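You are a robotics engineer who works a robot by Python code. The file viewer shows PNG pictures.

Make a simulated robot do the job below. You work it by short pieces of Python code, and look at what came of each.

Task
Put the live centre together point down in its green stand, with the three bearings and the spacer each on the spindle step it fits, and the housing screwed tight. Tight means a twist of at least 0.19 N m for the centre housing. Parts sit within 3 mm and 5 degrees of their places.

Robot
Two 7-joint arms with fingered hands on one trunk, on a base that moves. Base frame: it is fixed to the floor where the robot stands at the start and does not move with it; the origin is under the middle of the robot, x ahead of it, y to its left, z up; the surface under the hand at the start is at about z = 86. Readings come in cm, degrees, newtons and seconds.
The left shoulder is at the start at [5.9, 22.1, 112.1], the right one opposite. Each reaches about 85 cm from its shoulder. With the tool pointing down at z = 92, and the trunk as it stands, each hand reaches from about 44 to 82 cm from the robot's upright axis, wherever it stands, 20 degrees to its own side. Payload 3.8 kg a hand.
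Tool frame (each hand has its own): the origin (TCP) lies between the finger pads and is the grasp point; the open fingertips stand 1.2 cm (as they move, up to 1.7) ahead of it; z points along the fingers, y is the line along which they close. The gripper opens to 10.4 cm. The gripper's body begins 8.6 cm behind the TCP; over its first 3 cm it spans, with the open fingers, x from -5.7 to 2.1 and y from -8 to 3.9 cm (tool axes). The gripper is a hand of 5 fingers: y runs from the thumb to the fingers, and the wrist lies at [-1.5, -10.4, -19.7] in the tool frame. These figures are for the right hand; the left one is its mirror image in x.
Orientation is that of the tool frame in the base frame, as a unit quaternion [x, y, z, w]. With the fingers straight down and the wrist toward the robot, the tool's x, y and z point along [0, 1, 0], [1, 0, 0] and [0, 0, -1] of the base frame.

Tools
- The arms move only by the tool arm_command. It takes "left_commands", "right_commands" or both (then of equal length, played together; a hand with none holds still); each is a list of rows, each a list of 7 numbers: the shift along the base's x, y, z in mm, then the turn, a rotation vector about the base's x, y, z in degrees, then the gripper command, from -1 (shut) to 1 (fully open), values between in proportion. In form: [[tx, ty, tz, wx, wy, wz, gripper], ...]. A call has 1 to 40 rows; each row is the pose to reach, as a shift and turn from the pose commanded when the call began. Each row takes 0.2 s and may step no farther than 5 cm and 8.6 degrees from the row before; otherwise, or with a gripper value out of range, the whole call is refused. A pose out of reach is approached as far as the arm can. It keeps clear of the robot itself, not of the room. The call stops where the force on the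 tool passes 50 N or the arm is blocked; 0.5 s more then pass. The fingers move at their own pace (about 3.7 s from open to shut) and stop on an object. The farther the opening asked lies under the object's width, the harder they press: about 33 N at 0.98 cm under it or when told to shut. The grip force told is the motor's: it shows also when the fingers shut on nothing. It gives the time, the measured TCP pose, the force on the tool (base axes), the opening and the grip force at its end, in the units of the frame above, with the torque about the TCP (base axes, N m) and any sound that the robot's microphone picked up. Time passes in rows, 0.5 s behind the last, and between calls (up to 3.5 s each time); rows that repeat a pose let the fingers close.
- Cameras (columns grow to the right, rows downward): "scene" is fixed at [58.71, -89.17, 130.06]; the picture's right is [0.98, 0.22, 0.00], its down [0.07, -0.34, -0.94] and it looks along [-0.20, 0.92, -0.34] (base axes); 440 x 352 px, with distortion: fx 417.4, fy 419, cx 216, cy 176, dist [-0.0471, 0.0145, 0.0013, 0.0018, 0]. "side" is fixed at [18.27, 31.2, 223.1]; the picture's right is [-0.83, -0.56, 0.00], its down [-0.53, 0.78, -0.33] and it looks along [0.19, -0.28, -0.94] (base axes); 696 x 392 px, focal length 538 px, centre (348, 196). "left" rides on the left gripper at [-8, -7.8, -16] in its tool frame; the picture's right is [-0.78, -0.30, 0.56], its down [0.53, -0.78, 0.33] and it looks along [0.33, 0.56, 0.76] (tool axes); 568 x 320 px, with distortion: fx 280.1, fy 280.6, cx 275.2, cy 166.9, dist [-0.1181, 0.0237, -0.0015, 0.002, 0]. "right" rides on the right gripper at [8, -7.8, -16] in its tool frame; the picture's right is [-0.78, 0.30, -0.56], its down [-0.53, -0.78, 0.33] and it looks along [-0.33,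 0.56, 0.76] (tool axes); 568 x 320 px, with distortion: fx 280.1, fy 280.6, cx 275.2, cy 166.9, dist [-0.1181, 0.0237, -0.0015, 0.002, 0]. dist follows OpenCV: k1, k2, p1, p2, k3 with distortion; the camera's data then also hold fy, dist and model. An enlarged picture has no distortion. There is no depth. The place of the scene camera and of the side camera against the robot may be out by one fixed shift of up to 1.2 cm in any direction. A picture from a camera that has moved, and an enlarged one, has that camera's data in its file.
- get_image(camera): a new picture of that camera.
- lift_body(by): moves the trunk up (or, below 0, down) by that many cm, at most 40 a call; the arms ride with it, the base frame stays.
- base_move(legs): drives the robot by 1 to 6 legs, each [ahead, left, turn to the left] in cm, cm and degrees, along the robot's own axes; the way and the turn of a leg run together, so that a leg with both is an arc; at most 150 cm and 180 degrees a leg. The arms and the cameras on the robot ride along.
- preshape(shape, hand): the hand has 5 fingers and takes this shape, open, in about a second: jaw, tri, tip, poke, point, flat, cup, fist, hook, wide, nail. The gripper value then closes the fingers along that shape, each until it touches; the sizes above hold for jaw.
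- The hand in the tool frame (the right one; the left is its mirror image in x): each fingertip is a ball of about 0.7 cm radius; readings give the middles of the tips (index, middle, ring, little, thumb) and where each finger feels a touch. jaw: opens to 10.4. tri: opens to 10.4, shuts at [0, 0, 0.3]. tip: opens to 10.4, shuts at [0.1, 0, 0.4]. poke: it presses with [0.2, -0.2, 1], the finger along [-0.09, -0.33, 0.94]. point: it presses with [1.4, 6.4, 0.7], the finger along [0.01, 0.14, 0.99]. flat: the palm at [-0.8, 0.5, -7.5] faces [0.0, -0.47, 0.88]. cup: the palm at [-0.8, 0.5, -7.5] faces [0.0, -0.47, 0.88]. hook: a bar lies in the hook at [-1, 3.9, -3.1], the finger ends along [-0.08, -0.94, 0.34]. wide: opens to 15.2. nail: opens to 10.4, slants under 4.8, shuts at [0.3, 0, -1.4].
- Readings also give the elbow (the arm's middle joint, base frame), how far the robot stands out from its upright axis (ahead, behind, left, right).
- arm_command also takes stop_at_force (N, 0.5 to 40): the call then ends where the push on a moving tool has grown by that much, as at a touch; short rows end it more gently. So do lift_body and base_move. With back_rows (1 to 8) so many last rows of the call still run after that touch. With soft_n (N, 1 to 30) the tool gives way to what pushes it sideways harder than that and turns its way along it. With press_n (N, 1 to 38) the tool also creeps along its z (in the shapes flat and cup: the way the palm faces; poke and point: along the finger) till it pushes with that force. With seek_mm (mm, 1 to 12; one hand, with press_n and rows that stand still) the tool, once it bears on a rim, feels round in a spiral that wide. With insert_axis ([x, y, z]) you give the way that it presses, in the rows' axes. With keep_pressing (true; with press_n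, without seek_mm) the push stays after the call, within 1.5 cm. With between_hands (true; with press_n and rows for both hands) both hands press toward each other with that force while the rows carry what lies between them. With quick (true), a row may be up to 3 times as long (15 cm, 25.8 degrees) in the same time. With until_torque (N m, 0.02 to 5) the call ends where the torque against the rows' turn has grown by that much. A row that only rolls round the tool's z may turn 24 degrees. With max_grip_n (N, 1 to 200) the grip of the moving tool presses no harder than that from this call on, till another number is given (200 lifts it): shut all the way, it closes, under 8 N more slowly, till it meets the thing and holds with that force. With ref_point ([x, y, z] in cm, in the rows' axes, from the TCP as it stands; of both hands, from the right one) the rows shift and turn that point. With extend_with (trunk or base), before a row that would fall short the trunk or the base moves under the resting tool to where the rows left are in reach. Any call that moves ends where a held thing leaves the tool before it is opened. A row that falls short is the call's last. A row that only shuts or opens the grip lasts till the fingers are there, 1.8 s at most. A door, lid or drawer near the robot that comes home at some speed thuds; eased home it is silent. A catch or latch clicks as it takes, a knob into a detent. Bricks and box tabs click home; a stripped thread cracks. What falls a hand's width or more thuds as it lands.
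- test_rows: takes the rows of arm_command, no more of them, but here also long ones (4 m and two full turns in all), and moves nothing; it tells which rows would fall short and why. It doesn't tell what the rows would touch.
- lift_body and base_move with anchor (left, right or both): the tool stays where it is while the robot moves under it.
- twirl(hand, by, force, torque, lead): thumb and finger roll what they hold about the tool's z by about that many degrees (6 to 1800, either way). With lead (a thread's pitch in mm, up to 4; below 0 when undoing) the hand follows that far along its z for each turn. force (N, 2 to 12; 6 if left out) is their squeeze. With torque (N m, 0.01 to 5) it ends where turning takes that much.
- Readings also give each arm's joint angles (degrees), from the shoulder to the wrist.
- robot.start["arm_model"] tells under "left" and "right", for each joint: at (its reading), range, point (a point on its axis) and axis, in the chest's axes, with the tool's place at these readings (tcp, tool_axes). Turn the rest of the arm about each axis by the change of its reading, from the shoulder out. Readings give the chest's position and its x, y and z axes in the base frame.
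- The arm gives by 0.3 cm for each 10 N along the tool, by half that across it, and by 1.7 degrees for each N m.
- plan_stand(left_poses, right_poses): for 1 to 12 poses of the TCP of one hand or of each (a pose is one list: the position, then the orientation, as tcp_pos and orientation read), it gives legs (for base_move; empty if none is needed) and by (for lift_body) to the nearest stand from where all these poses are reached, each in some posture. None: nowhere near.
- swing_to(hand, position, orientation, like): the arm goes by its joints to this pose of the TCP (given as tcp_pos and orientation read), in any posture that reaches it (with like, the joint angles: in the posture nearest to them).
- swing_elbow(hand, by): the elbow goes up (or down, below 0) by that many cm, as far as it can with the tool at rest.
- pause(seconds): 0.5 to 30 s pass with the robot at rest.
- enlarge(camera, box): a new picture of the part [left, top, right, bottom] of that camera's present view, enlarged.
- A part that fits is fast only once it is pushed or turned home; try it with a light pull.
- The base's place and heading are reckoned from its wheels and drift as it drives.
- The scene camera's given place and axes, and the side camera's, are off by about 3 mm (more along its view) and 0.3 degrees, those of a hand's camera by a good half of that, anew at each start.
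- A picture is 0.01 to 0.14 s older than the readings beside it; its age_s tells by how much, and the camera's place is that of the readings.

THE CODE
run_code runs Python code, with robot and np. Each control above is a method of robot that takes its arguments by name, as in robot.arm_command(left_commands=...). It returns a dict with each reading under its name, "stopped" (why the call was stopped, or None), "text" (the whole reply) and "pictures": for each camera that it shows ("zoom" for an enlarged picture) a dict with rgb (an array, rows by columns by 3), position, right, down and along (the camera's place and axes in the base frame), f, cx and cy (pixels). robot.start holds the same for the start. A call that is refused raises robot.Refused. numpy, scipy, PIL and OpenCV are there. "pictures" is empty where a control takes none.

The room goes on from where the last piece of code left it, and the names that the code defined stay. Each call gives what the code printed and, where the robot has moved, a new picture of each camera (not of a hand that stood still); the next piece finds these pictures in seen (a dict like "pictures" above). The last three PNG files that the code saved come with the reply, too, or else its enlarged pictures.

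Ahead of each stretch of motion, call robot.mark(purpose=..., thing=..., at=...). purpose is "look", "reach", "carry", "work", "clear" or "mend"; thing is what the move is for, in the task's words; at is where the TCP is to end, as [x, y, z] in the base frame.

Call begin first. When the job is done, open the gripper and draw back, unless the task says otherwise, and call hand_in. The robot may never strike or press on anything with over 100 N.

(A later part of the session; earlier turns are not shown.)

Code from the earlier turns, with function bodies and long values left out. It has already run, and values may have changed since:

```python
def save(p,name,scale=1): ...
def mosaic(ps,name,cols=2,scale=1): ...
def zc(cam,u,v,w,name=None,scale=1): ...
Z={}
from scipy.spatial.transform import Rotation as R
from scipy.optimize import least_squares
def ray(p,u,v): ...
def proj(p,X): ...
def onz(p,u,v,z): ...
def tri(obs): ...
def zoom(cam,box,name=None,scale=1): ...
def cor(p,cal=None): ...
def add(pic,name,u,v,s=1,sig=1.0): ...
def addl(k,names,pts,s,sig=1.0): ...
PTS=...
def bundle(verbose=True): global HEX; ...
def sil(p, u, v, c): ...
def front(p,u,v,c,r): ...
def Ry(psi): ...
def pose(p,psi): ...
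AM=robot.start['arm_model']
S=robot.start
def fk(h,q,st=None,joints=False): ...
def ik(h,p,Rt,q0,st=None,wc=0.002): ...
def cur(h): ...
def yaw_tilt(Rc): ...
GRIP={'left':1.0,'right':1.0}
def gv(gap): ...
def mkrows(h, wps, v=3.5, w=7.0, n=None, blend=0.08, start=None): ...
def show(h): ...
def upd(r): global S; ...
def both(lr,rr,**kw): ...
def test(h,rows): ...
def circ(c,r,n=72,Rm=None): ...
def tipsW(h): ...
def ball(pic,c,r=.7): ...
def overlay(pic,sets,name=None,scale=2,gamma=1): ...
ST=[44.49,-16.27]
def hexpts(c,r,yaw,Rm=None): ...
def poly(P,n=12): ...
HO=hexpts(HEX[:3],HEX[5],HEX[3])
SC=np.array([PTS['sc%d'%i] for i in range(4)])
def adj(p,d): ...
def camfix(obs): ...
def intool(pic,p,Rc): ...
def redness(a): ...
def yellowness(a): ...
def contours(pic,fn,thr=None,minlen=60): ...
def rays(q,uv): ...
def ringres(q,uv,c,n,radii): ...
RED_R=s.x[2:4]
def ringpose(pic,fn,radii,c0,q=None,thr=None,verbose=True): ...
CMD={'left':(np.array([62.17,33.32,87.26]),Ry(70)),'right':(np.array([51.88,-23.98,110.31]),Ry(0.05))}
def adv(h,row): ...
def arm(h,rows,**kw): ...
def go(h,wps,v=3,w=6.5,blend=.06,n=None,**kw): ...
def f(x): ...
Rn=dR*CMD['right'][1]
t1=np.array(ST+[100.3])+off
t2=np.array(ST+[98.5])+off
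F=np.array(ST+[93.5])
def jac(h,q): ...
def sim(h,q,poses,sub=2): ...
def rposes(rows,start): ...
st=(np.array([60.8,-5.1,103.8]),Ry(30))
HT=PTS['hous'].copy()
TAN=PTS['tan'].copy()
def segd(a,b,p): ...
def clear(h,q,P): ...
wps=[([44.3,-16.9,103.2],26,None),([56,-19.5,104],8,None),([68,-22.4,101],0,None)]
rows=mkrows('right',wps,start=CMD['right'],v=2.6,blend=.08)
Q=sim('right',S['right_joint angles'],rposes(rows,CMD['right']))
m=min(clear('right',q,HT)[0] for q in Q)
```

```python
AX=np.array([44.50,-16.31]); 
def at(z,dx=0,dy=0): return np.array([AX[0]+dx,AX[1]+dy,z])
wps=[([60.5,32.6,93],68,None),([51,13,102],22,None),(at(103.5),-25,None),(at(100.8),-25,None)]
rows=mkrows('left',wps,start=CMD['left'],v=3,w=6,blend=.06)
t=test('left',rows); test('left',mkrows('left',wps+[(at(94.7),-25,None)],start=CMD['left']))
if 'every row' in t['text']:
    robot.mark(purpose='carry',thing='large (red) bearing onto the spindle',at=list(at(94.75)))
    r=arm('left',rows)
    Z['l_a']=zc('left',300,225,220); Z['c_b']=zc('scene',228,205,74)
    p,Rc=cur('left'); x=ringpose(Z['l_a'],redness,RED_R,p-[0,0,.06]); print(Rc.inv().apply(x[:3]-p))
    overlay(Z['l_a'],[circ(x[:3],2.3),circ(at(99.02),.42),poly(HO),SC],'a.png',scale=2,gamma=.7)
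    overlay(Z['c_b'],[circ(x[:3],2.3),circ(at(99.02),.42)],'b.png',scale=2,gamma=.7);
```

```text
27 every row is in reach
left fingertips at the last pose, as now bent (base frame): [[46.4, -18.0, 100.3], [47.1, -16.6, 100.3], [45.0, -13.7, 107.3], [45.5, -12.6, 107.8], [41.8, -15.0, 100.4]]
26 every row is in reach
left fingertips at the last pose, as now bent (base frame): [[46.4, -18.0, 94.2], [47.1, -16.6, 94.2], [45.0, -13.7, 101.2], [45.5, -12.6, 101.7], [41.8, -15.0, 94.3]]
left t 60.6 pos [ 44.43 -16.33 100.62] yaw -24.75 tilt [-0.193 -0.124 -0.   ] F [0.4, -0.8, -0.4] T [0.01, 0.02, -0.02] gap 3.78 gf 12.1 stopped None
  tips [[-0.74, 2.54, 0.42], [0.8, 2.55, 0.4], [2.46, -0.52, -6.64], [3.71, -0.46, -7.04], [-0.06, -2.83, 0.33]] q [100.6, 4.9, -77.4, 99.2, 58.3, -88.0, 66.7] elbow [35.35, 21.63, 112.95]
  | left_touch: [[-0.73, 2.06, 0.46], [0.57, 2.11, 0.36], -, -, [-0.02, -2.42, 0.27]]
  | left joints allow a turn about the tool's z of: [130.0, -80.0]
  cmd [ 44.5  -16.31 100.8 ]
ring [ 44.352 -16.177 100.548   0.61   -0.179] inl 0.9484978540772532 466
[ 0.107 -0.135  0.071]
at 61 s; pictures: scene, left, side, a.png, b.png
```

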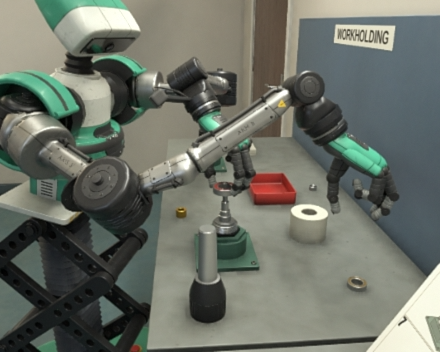

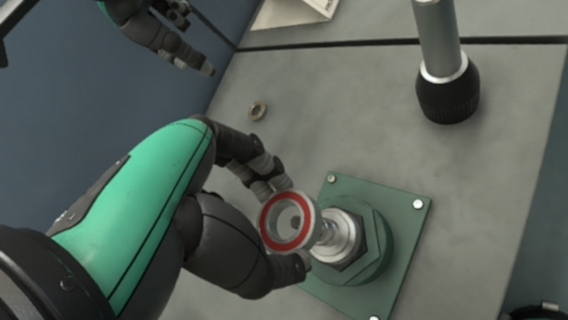

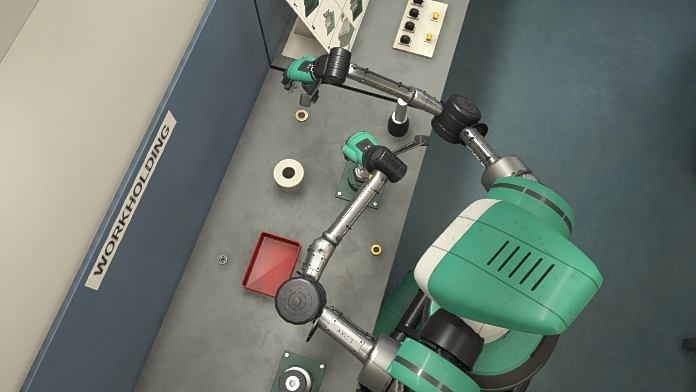

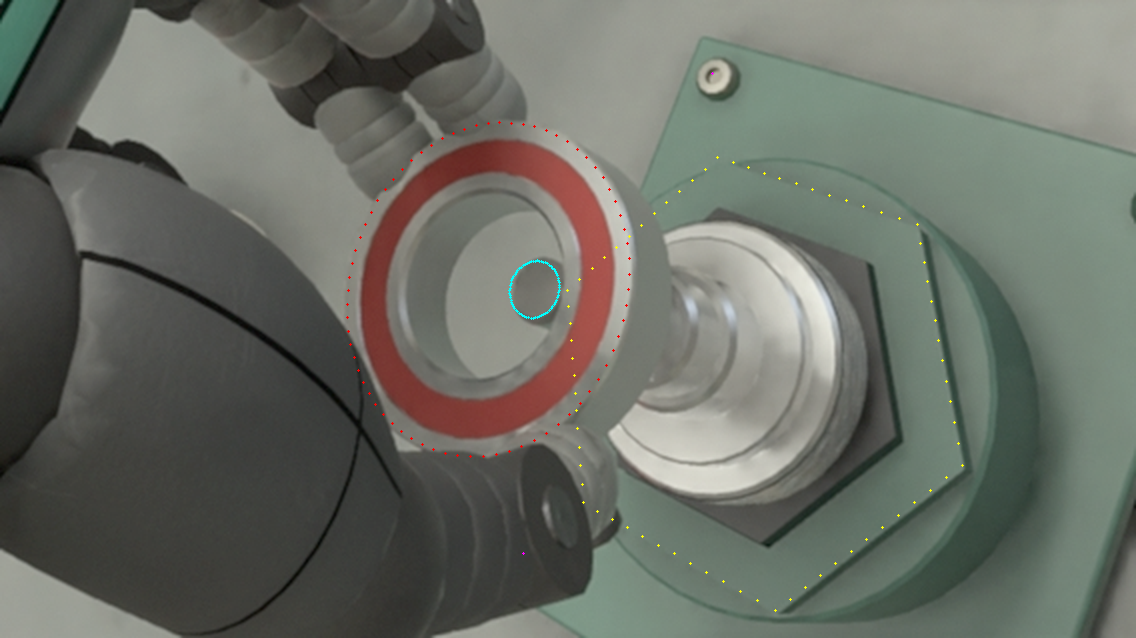

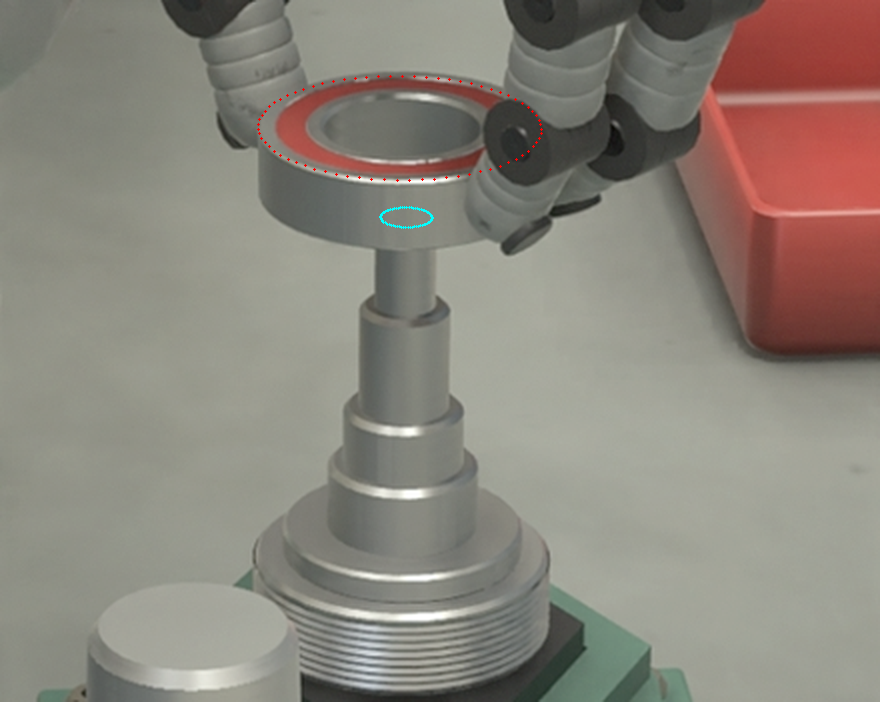

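```python
rows=[[.9,-1.3,-z,-.4,.1,0,-1] for z in (2,7,12,17,22,27,32,37,41,44)]
r=arm('left',rows,stop_at_force=5)
Z['l_a']=zc('left',300,225,220); Z['c_b']=zc('scene',228,212,74)
p,Rc=cur('left'); x=ringpose(Z['l_a'],redness,RED_R,p-[0,0,.06]); print(Rc.inv().apply(x[:3]-p))
overlay(Z['l_a'],[circ(x[:3],2.3),circ(at(99.02),.42),poly(HO),SC],'a.png',scale=2,gamma=.7)
overlay(Z['c_b'],[circ(x[:3],2.3),circ(at(99.02),.42)],'b.png',scale=2,gamma=.7);
```

```text
left t 63.0 pos [ 44.5  -16.43  96.4 ] yaw -25.07 tilt [-0.536  0.202 -0.   ] F [0.3, 0.2, -2.1] T [-0.05, -0.02, -0.01] gap 3.7 gf 12.2 stopped None
  tips [[-0.81, 2.46, 0.38], [0.86, 2.61, 0.37], [2.46, -0.52, -6.64], [3.71, -0.46, -7.04], [-0.06, -2.83, 0.33]] q [97.6, 6.1, -81.7, 100.7, 54.9, -84.1, 68.7] elbow [35.3, 22.5, 111.43]
  | left_touch: [[-0.98, 2.12, 0.42], [0.69, 2.1, 0.44], -, -, [-0.07, -2.3, 0.19]]
  | left joints allow a turn about the tool's z of: [140.0, -80.0]
  cmd [ 44.59 -16.44  96.4 ]
ring [ 44.403 -16.275  96.121  -0.181   0.266] inl 0.9364705882352942 425
[ 0.102 -0.154  0.278]
at 63 s; pictures: scene, left, side, a.png, b.png
```

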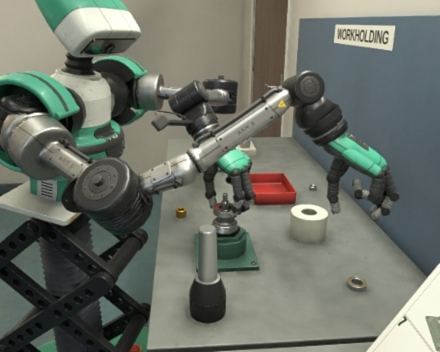

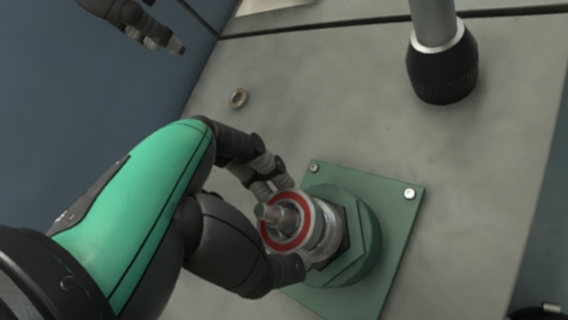

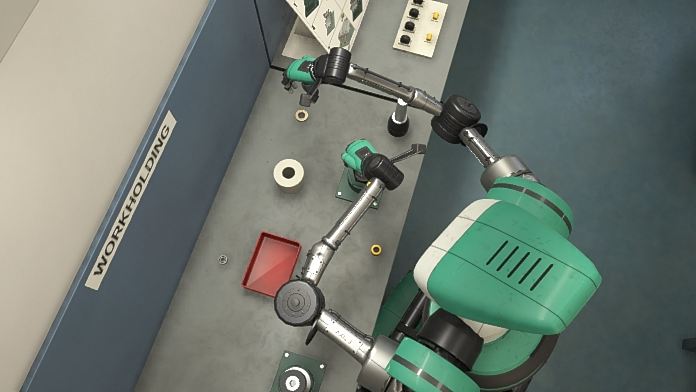

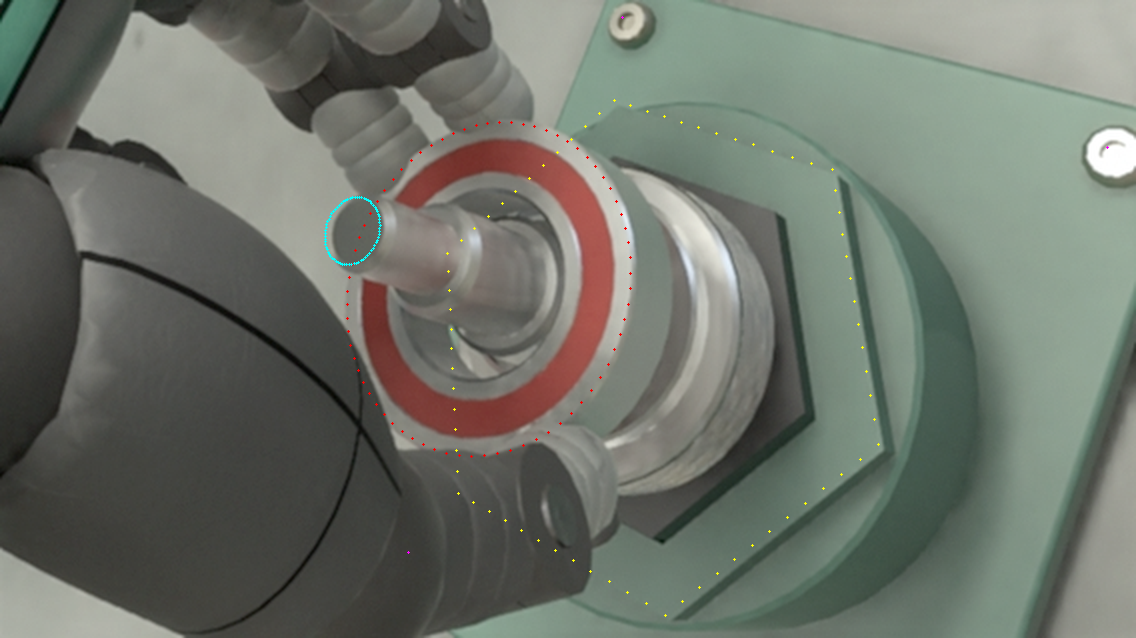

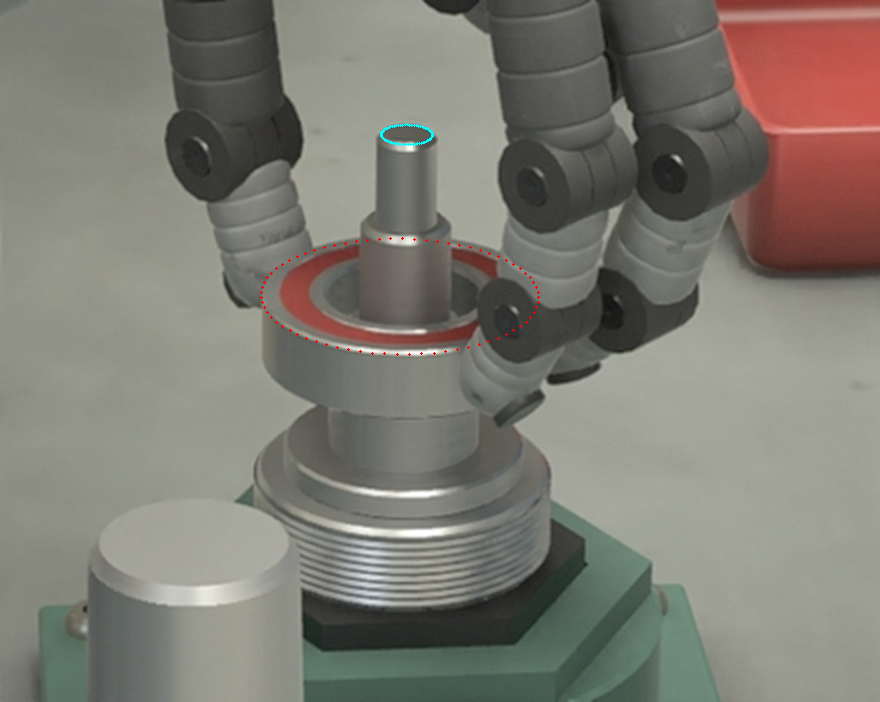

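```python
rows=[[.3,-.3,-z,0,0,0,-1] for z in (2,4.5,7,9.5,12,14,15.5,16.5)]
r=arm('left',rows,stop_at_force=6)
Z['l_a']=zc('left',300,225,220); Z['c_b']=zc('scene',228,212,74)
p,Rc=cur('left'); x=ringpose(Z['l_a'],redness,RED_R,p-[0,0,.06]); print(Rc.inv().apply(x[:3]-p))
overlay(Z['c_b'],[circ(at(94.7),2.3),circ(at(99.02),.42)],'b.png',scale=2,gamma=.7);
```

```text
left t 65.0 pos [ 44.49 -16.37  94.82] yaw -25.07 tilt [-0.571  0.044 -0.001] F [-0.5, 0.0, 1.6] T [0.05, 0.01, -0.01] gap 3.7 gf 12.4 stopped None
  tips [[-0.81, 2.46, 0.38], [0.86, 2.61, 0.37], [2.46, -0.52, -6.64], [3.71, -0.46, -7.04], [-0.06, -2.83, 0.33]] q [96.2, 6.0, -83.0, 100.7, 53.2, -83.1, 69.3] elbow [35.23, 22.01, 110.47]
  | left_touch: [[-0.94, 2.09, 0.38], [0.62, 2.1, 0.41], -, -, [-0.14, -2.37, 0.25]]
  | left joints allow a turn about the tool's z of: [140.0, -80.0]
  cmd [ 44.62 -16.47  94.75]
ring [ 44.535 -16.395  94.693  -0.017   0.106] inl 0.9398496240601504 399
[-0.003  0.051  0.127]
at 65 s; pictures: scene, left, side, b.png
```

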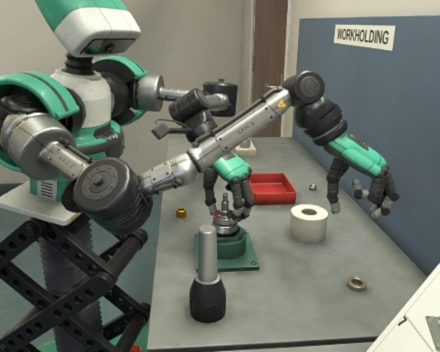

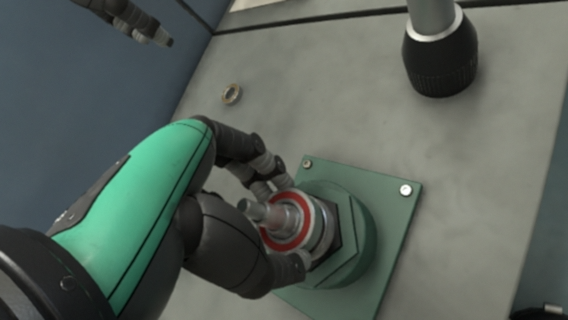

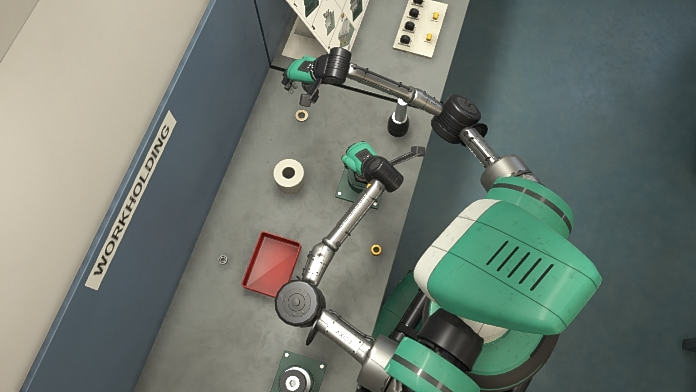

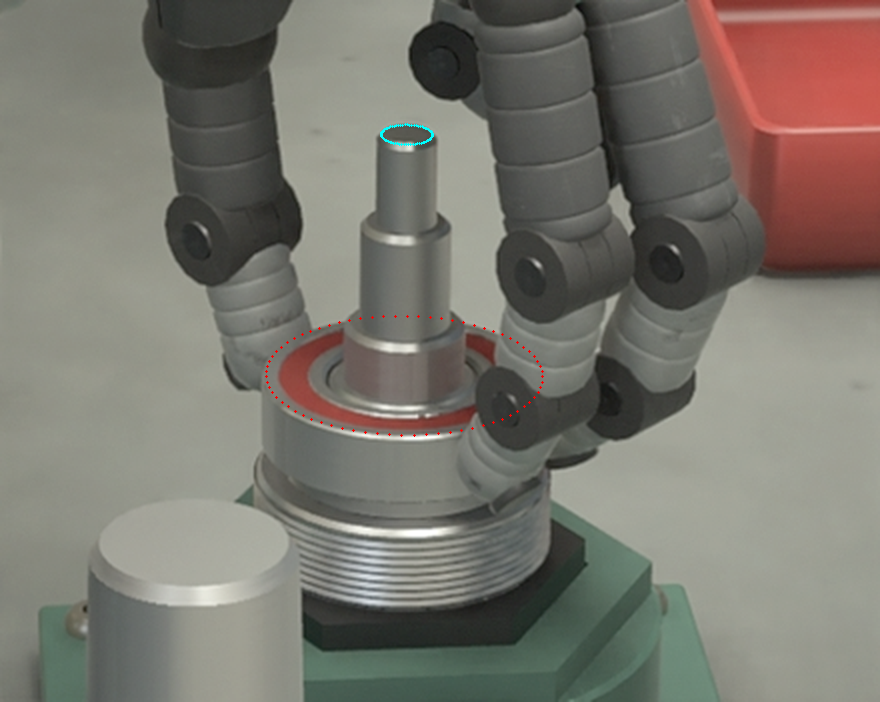

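```python
SPC=PTS['spacer'].copy()
wps=[(at(102,0,.2),-28,gv(5.4)),([33,-4.5,99],-80,gv(4.2)),([SPC[0],SPC[1],93],-90,None),([SPC[0],SPC[1],89.6],-90,None)]
GRIP['left']=gv(5.7)
rows=mkrows('left',wps,start=CMD['left'],v=2.2,w=6,blend=.06)
t=test('left',rows+[rows[-1][:2]+[rows[-1][2]-22]+rows[-1][3:]]); print(np.array(rows)[:7])
if 'every row' in t['text']:
    robot.mark(purpose='clear',thing='large (red) bearing',at=list(at(102)))
    r=arm('left',[[0,0,0,0,0,0,gv(5.7)]])
    robot.mark(purpose='reach',thing='spacer',at=[SPC[0],SPC[1],87.45])
    r=arm('left',rows)
    Z['l_a']=zc('left',300,225,220); Z['c_b']=zc('scene',228,212,74); Z['c_a']=zc('scene',185,205,74)
    overlay(Z['l_a'],[circ(SPC,1.25),circ(SPC,.8)],'a.png',scale=2,gamma=.7)
    tw=tipsW('left')
    mosaic([overlay(Z['c_b'],[circ(at(94.7),2.3),circ(at(99.02),.42)],scale=1.5,gamma=.7),overlay(Z['c_a'],[circ(SPC,1.25)]+[ball(Z['c_a'],tw[i]) for i in (0,1,4)],scale=1.5,gamma=.7)],'b.png')
```

```text
23 every row is in reach
left fingertips at the last pose, as now bent (base frame): [[29.8, -4.0, 86.9], [31.6, -4.0, 86.9], [33.2, -1.0, 93.9], [34.4, -1.0, 94.4], [30.7, 1.4, 87.0]]
[[ -0.039   0.118   2.369   0.013  -0.004  -0.098   0.094]
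 [ -0.157   0.47    9.475   0.052  -0.014  -0.392   0.089]
 [ -0.353   1.059  21.319   0.117  -0.032  -0.882   0.079]
 [ -0.629   1.883  37.898   0.208  -0.058  -1.569   0.066]
 [ -1.27    3.188  57.767   0.317  -0.089  -2.535   0.049]
 [ -6.327   8.716  69.327   0.384  -0.115  -5.256   0.03 ]
 [-17.856  20.415  68.134   0.386  -0.136 -10.531   0.005]]
left t 66.5 pos [ 44.51 -16.32  94.6 ] yaw -25.07 tilt [-0.536  0.202 -0.   ] F [-0.5, -0.5, -0.4] T [0.01, -0.02, 0.01] gap 5.84 gf 0.1 stopped None
  tips [[-0.91, 3.64, 0.31], [0.9, 3.54, 0.47], [2.48, -0.65, -5.62], [3.66, -0.83, -6.24], [0.0, -3.66, 0.29]] q [96.1, 6.0, -83.1, 100.7, 53.1, -83.0, 69.3] elbow [35.23, 22.01, 110.47]
  | left_mean force: [-0.12, -0.17, 0.39]
  | right_mean force: [-0.02, -0.07, -0.02]
  | left joints allow a turn about the tool's z of: [140.0, -80.0]
  cmd [ 44.62 -16.47  94.75]
left t 71.2 pos [30.71 -1.53 89.62] yaw -90.11 tilt [-0.114  0.115 -0.   ] F [0.0, -0.5, 0.2] T [-0.01, -0.03, -0.02] gap 4.31 gf 0.0 stopped None
  tips [[-0.92, 2.89, 0.4], [0.88, 2.86, 0.38], [2.48, -0.65, -5.62], [3.53, -0.73, -6.24], [-0.02, -2.92, 0.26]] q [76.8, 45.8, -74.2, 134.6, 81.1, -63.3, -5.0] elbow [27.02, 41.1, 103.97]
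  | left joints allow a turn about the tool's z of: [190.0, -30.0]
  cmd [30.844 -1.583 89.6  ]
at 71 s; pictures: scene, left, side, a.png, b.png
```

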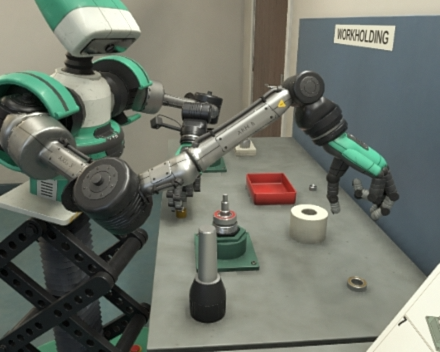

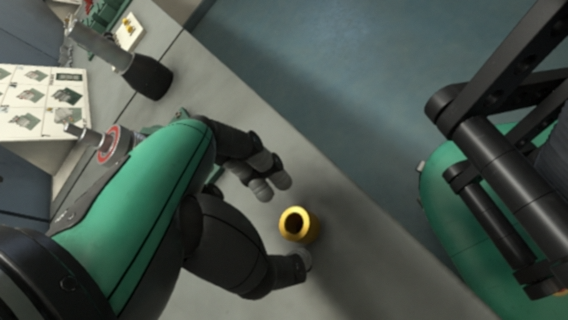

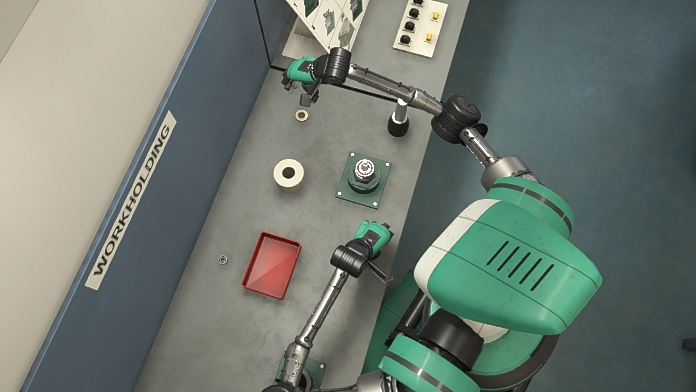

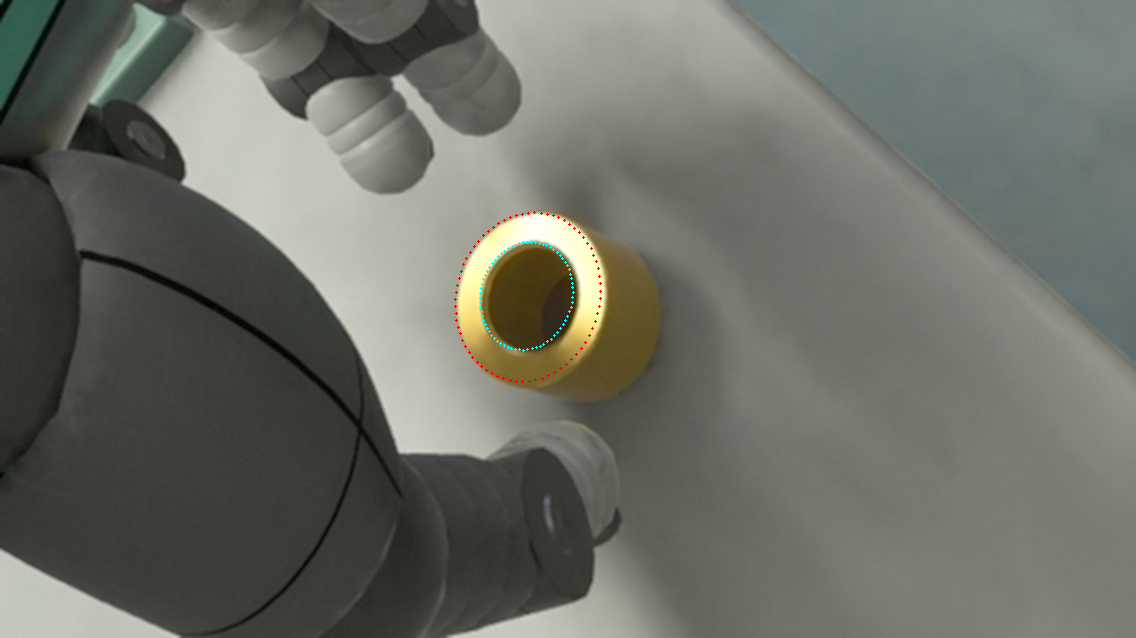

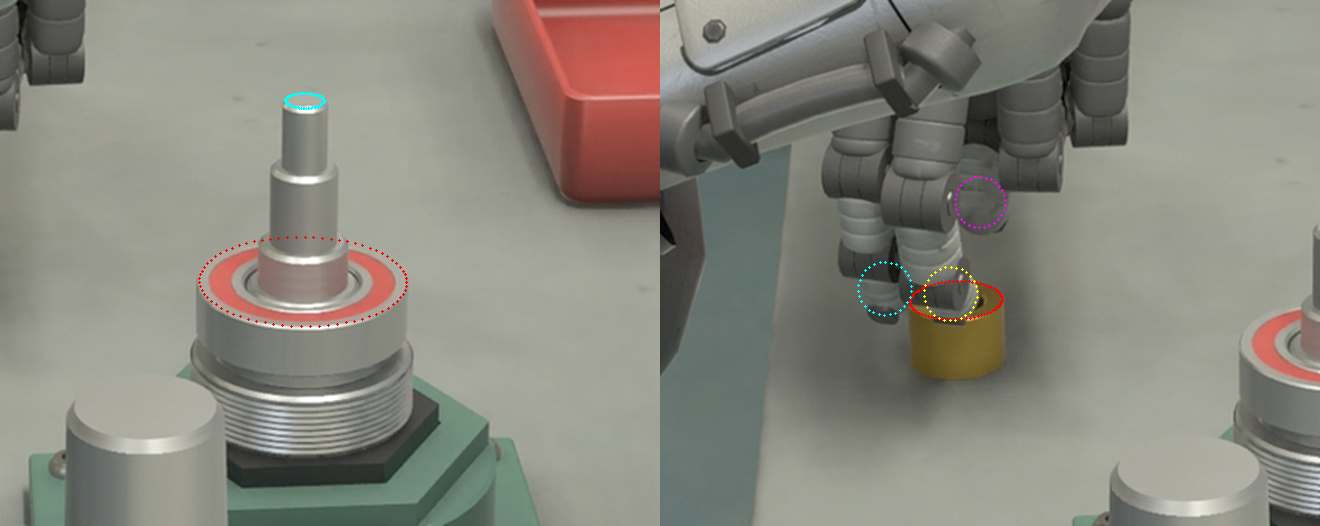

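```python
q=np.array(S['left_joint angles']); t_,A_,J=fk('left',q,joints=True); print(J)
def axes(h,q):
    m=AM[h]; Rm=np.eye(3); out=[]
    for i in range(7):
        a=np.array(m['axis'][i]); out.append(np.array(S['chest axes']).T@Rm@a); Rm=Rm@R.from_rotvec(a*np.radians(q[i]-m['at'][i])).as_matrix()
    return np.array(out)
print(axes('left',q)[3]); print(axes('right',S['right_joint angles'])[3])
CH=np.array([28.5,36.8,98.2]); print(sil(Z['cap'],518/2,5/2,CH))
Z['s_b']=zc('side',305,355,130); Z['c_a']=zc('scene',205,135,90); Z['c_e']=zc('scene',115,195,130)
E=np.array(S['right_elbow']); a=axes('right',S['right_joint angles'])[3]; Rm=R.align_vectors([a],[[0,0,1]])[0]
overlay(Z['s_b'],[circ(CH,2.9)],'a.png',scale=1.5,gamma=.6)
mosaic([overlay(Z['c_a'],[circ(CH,2.9)],scale=1.5,gamma=.6),overlay(Z['c_e'],[circ(E+a*k,5,Rm=Rm) for k in(-5,0,5)],scale=1.5,gamma=.6)],'b.png')
```

```text
[[  5.975  15.27  112.146]
 [  5.975  22.17  112.146]
 [ 11.598  28.449 109.761]
 [ 26.912  41.126 104.135]
 [ 30.615  30.944 105.388]
 [ 32.341   9.067 109.352]
 [ 32.317   5.751 104.959]]
[-0.196 -0.19  -0.962]
[-0.148 -0.641  0.753]
(0.005, np.float64(98.094))
at 71 s; pictures: a.png, b.png
```

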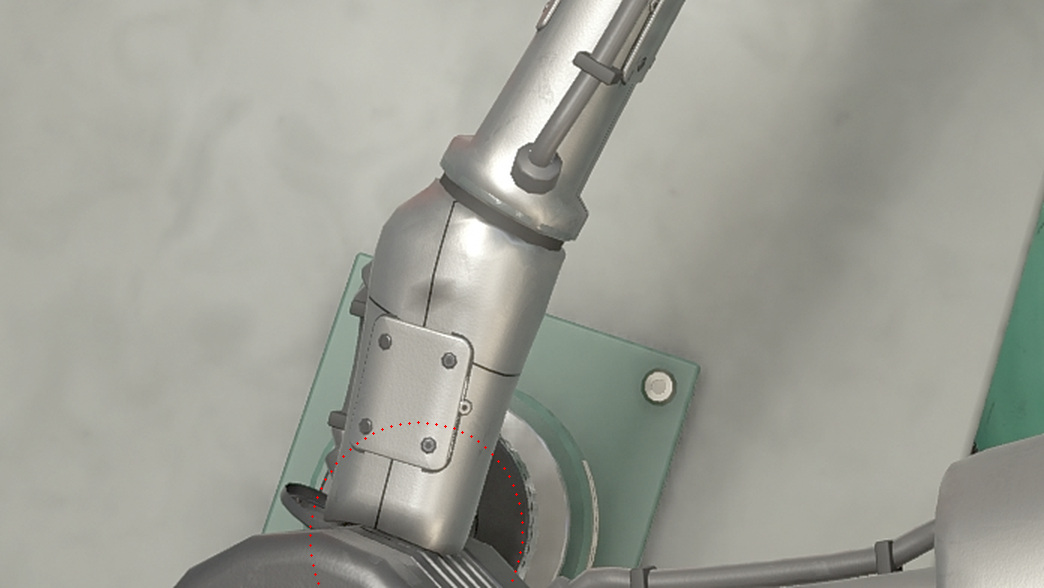

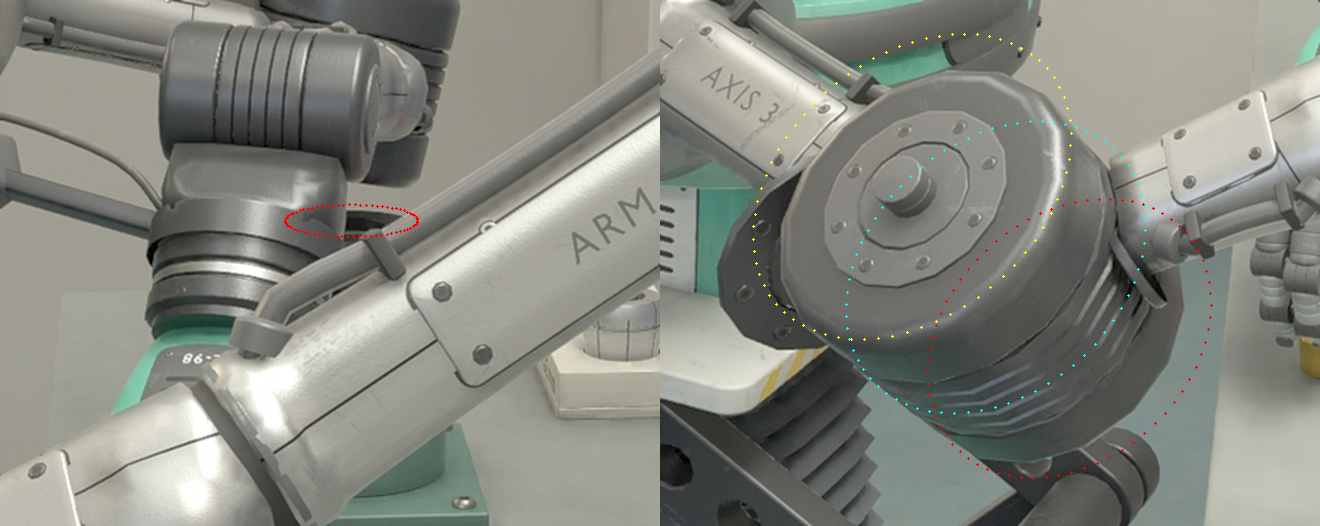

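```python
r=upd(robot.swing_elbow(hand='left',by=5)); show('left')
if S['left_elbow'][2]>107:
    tg=np.array([SPC[0]+.05,SPC[1]+.02,87.45])
    if np.linalg.norm(cur('left')[0]-CMD['left'][0])>.35: CMD['left']=cur('left')
    r=go('left',[(tg,-90,gv(3.8))],v=.7)
    Z['l_a']=zc('left',300,225,220); Z['c_a']=zc('scene',185,205,74); tw=tipsW('left')
    overlay(Z['l_a'],[circ(SPC,1.25),circ(SPC,.8)],'a.png',scale=2,gamma=.7)
    overlay(Z['c_a'],[circ(SPC,1.25)]+[ball(Z['c_a'],tw[i]) for i in (0,1,4)],'b.png',scale=1.5,gamma=.7)
```

```text
left t 72.0 pos [30.75 -1.53 89.6 ] yaw -90.11 tilt [-0.114  0.115 -0.   ] F [-0.4, -0.6, 0.0] T [0.03, 0.0, -0.04] gap 4.31 gf 0.0 stopped None
  tips [[-0.92, 2.89, 0.4], [0.88, 2.86, 0.38], [2.48, -0.65, -5.62], [3.53, -0.73, -6.24], [-0.02, -2.92, 0.26]] q [89.8, 47.4, -86.2, 134.6, 85.0, -55.2, -3.8] elbow [27.8, 41.37, 108.57]
left t 73.3 pos [30.77 -1.51 87.37] yaw -90.00 tilt [-0.115  0.115 -0.   ] F [-1.0, 0.3, -1.0] T [-0.03, 0.0, 0.0] gap 3.7 gf 0.2 stopped None
  tips [[-0.84, 2.55, 0.45], [0.81, 2.57, 0.45], [2.48, -0.65, -5.62], [3.53, -0.73, -6.24], [0.05, -2.66, 0.32]] q [87.2, 47.2, -88.1, 133.8, 81.5, -53.6, -4.5] elbow [27.4, 41.49, 107.3]
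  | left joints allow a turn about the tool's z of: [190.0, -30.0]
  cmd [30.894 -1.563 87.45 ]
at 73 s; pictures: scene, left, side, a.png, b.png
```

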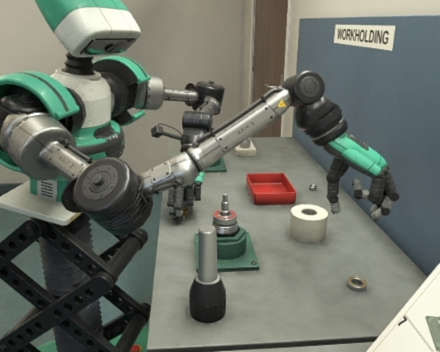

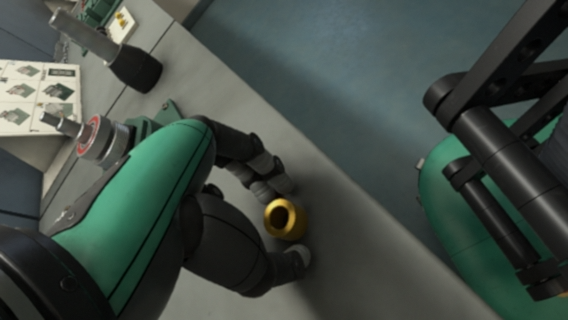

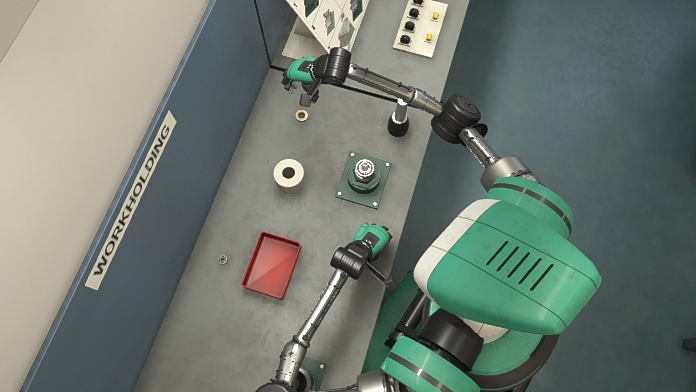

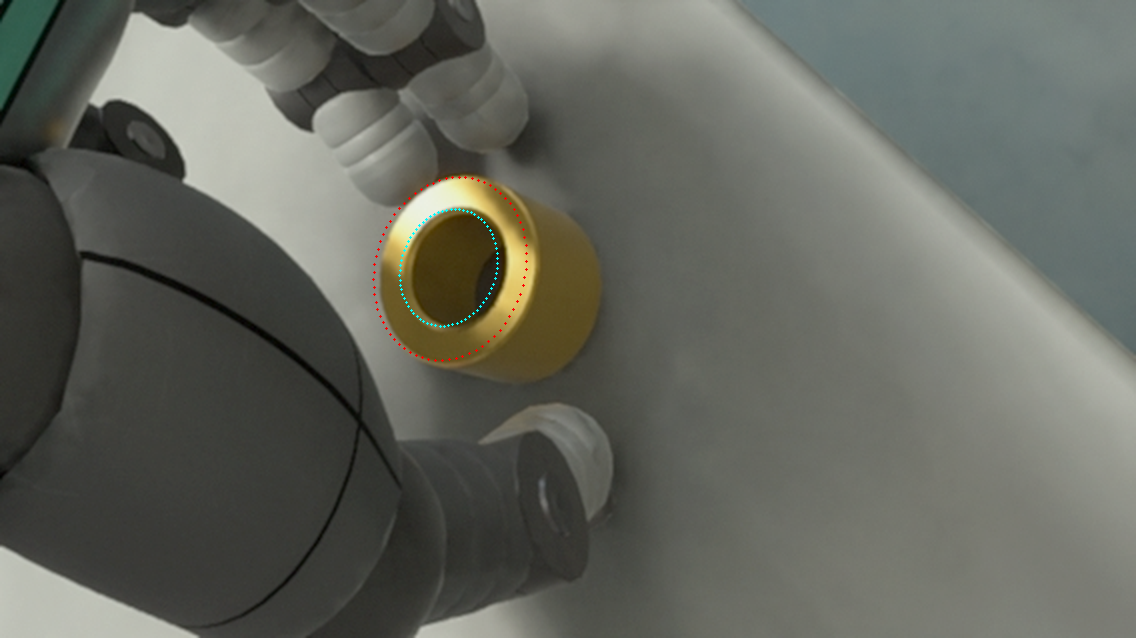

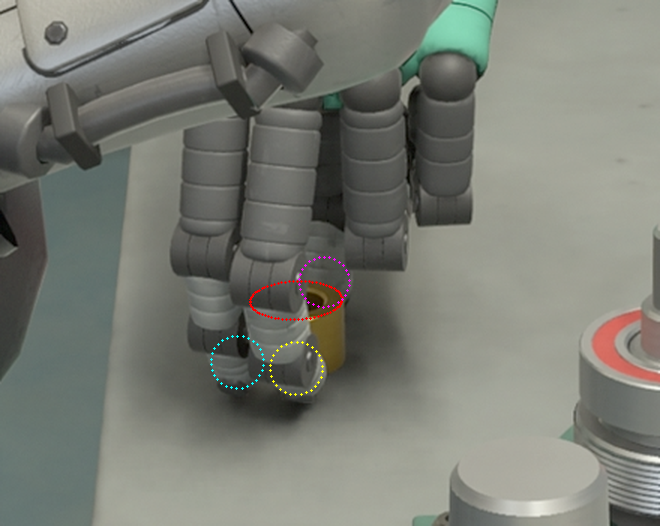

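```python
r=arm('left',[[0,0,0,0,0,0,-1]],max_grip_n=8)
Z['r_a']=zc('right',209,226,95); uv=np.vstack(contours(Z['r_a'],yellowness)); q=cor(Z['r_a'])
s=least_squares(lambda x:ringres(q,uv,np.r_[x[:2],86.9],np.array([0,0,1.]),x[2:4]),[TAN[0],TAN[1],1.2,1.55],loss='soft_l1',f_scale=.02); print('tan',s.x,np.std(s.fun),TAN)
robot.mark(purpose='reach',thing='middle (tan) bearing',at=[TAN[0],TAN[1],87.1])
r=upd(robot.swing_elbow(hand='right',by=8)); show('right')
wps=[([TAN[0],TAN[1],93],0,None),([TAN[0],TAN[1],89.3],0,None)]
rows=mkrows('right',wps+[([TAN[0],TAN[1],87.1],0,None)],start=CMD['right'],v=2)
Q=sim('right',S['right_joint angles'],rposes(rows,CMD['right'])); m=min(clear('right',q,HT)[0] for q in Q); print(m,clear('right',Q[-1],HT))
if m>6.5:
    r=go('right',wps,v=2)
    print(clear('right',S['right_joint angles'],HT))
    Z['r_a']=zc('right',255,225,200); Z['c_a']=zc('scene',357,270,74); tw=tipsW('right'); Z['l_a']=zc('left',300,225,220)
    overlay(Z['r_a'],[circ(TAN,1.7),circ(TAN,1.05)],'a.png',scale=2,gamma=.8)
    overlay(Z['c_a'],[circ(TAN,1.7)]+[ball(Z['c_a'],tw[i]) for i in (0,1,4)],'b.png',scale=2,gamma=.7)
    overlay(Z['l_a'],[circ(SPC,1.25),circ(SPC,.8)],'c.png',scale=1.5,gamma=.7); show('left')
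```

```text
left t 75.0 pos [30.76 -1.5  87.38] yaw -90.11 tilt [-0.114  0.115 -0.   ] F [-0.3, 0.4, -1.1] T [0.04, 0.01, -0.01] gap 1.99 gf 5.2 stopped None
  tips [[-0.88, 1.48, 0.39], [0.89, 1.53, 0.44], [2.54, -0.72, -6.12], [3.62, -0.66, -6.6], [-0.06, -1.84, 0.3]] q [87.2, 47.2, -88.1, 133.9, 81.5, -53.6, -4.5] elbow [27.4, 41.49, 107.3]
  | left_mean force: [0.16, 0.04, 0.15]
  | left_touch: [[-0.7, 1.0, 0.34], [0.56, 1.04, 0.42], -, -, [-0.07, -1.25, 0.31]]
  | right_mean force: [0.02, 0.1, -0.04]
  | left joints allow a turn about the tool's z of: [190.0, -30.0]
  cmd [30.894 -1.563 87.45 ]
tan [ 69.83  -22.543   1.229   1.542] 0.00814590302514896 [ 69.937 -22.651  86.844]
right t 76.3 pos [ 67.94 -22.39 100.91] yaw 0.16 tilt [ 0.243  0.243 -0.001] F [-0.8, -0.8, 0.1] T [-0.01, 0.03, -0.01] gap 4.87 gf 0.1 stopped None
  tips [[0.95, 3.08, 0.38], [-0.95, 3.06, 0.47], [-2.44, -0.72, -5.49], [-3.58, -0.8, -6.26], [0.0, -3.22, 0.31]] q [100.6, 41.8, -76.8, 76.2, 66.9, -72.7, 34.8] elbow [29.51, -39.56, 113.19]
  | left_touch: [[-0.66, 0.95, 0.4], [0.56, 1.11, 0.35], -, -, [0.05, -1.35, 0.3]]
6.4683073937520295 (np.float64(6.4683073937520295), array([ 29.858, -38.453, 108.018]))
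at 76 s; pictures: scene, left, side, 164_zoom.png
```

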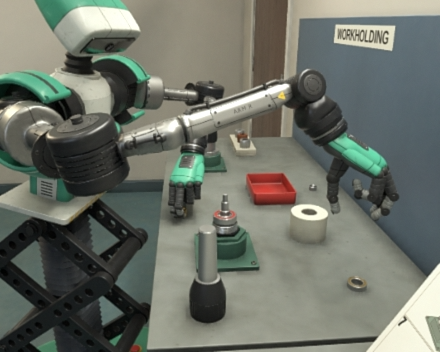

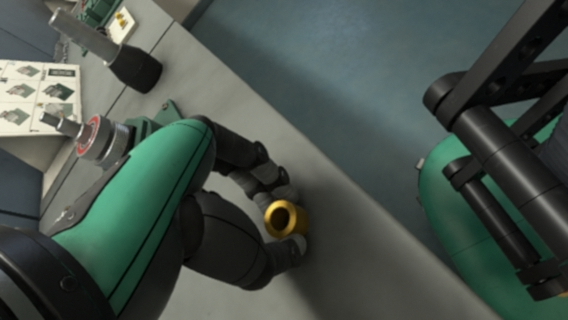

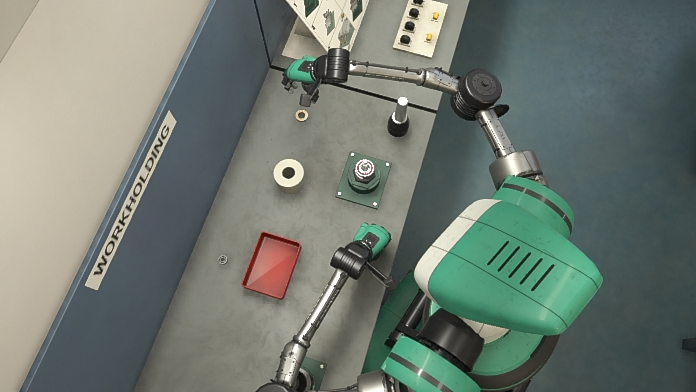

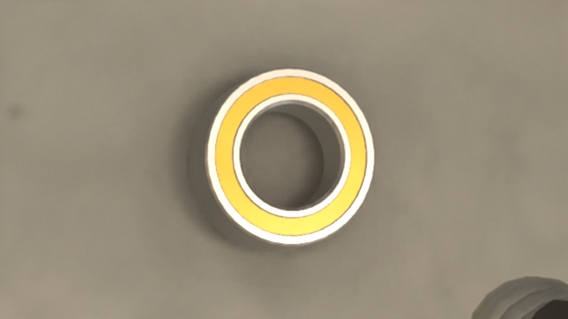

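```python
TAN_R=s.x[2:4].copy(); TN=np.array([69.87,-22.58,86.9])
wps=[([TN[0],TN[1],94],-15,None),([TN[0],TN[1],91],-15,None)]
rows=mkrows('right',wps+[([TN[0],TN[1],87.1],-15,None)],start=CMD['right'],v=2)
Q=sim('right',S['right_joint angles'],rposes(rows,CMD['right'])); m=min(clear('right',q,HT)[0] for q in Q); print(m,clear('right',Q[-1],HT))
if m>6.5:
    r=go('right',wps,v=2)
    print(clear('right',S['right_joint angles'],HT))
    Z['r_a']=zc('right',255,225,200); Z['c_a']=zc('scene',357,270,74); tw=tipsW('right'); Z['l_a']=zc('left',300,225,220)
    x=ringpose(Z['r_a'],yellowness,TAN_R,TN)
    overlay(Z['r_a'],[circ(TN,1.7),circ(TN,1.05)],'a.png',scale=2,gamma=.8)
    overlay(Z['c_a'],[circ(TN,1.7)]+[ball(Z['c_a'],tw[i]) for i in (0,1,4)],'b.png',scale=2,gamma=.7)
    overlay(Z['l_a'],[circ(SPC,1.25),circ(SPC,.8)],'c.png',scale=1.5,gamma=.7); show('left')
```

```text
7.28216304553085 (np.float64(7.28216304553085), array([ 30.652, -37.314, 108.386]))
right t 78.3 pos [ 69.95 -22.63  90.96] yaw -15.21 tilt [ 0.091  0.07  -0.   ] F [-1.2, -1.1, -0.3] T [-0.02, -0.02, -0.01] gap 4.87 gf 0.1 stopped None
  tips [[0.95, 3.08, 0.38], [-0.95, 3.06, 0.47], [-2.44, -0.72, -5.49], [-3.58, -0.8, -6.26], [0.0, -3.22, 0.31]] q [93.9, 37.4, -82.9, 72.3, 55.1, -68.7, 54.9] elbow [30.82, -37.54, 109.96]
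  | left_touch: [[-0.68, 0.99, 0.4], [0.59, 1.1, 0.37], -, -, [0.03, -1.31, 0.27]]
  | right joints allow a turn about the tool's z of: [60.0, -80.0]
  cmd [ 69.87 -22.58  91.  ]
(np.float64(9.483594161207806), array([ 30.743, -37.484, 109.844]))
ring [ 69.872 -22.548  86.938  -0.415  -0.122] inl 1.0 340
left t 78.3 pos [30.76 -1.51 87.37] yaw -90.11 tilt [-0.114  0.115 -0.   ] F [-0.1, 0.2, -0.5] T [0.0, -0.02, 0.04] gap 1.98 gf 5.9 stopped None
  tips [[-0.88, 1.48, 0.39], [0.89, 1.53, 0.44], [2.51, -0.54, -6.5], [3.71, -0.53, -7.12], [-0.06, -1.84, 0.3]] q [87.1, 47.2, -88.2, 133.8, 81.5, -53.6, -4.5] elbow [27.34, 41.72, 107.24]
  | left_touch: [[-0.68, 0.99, 0.4], [0.59, 1.1, 0.37], -, -, [0.03, -1.31, 0.27]]
  | right joints allow a turn about the tool's z of: [60.0, -80.0]
at 78 s; pictures: scene, right, side, a.png, b.png, c.png
```

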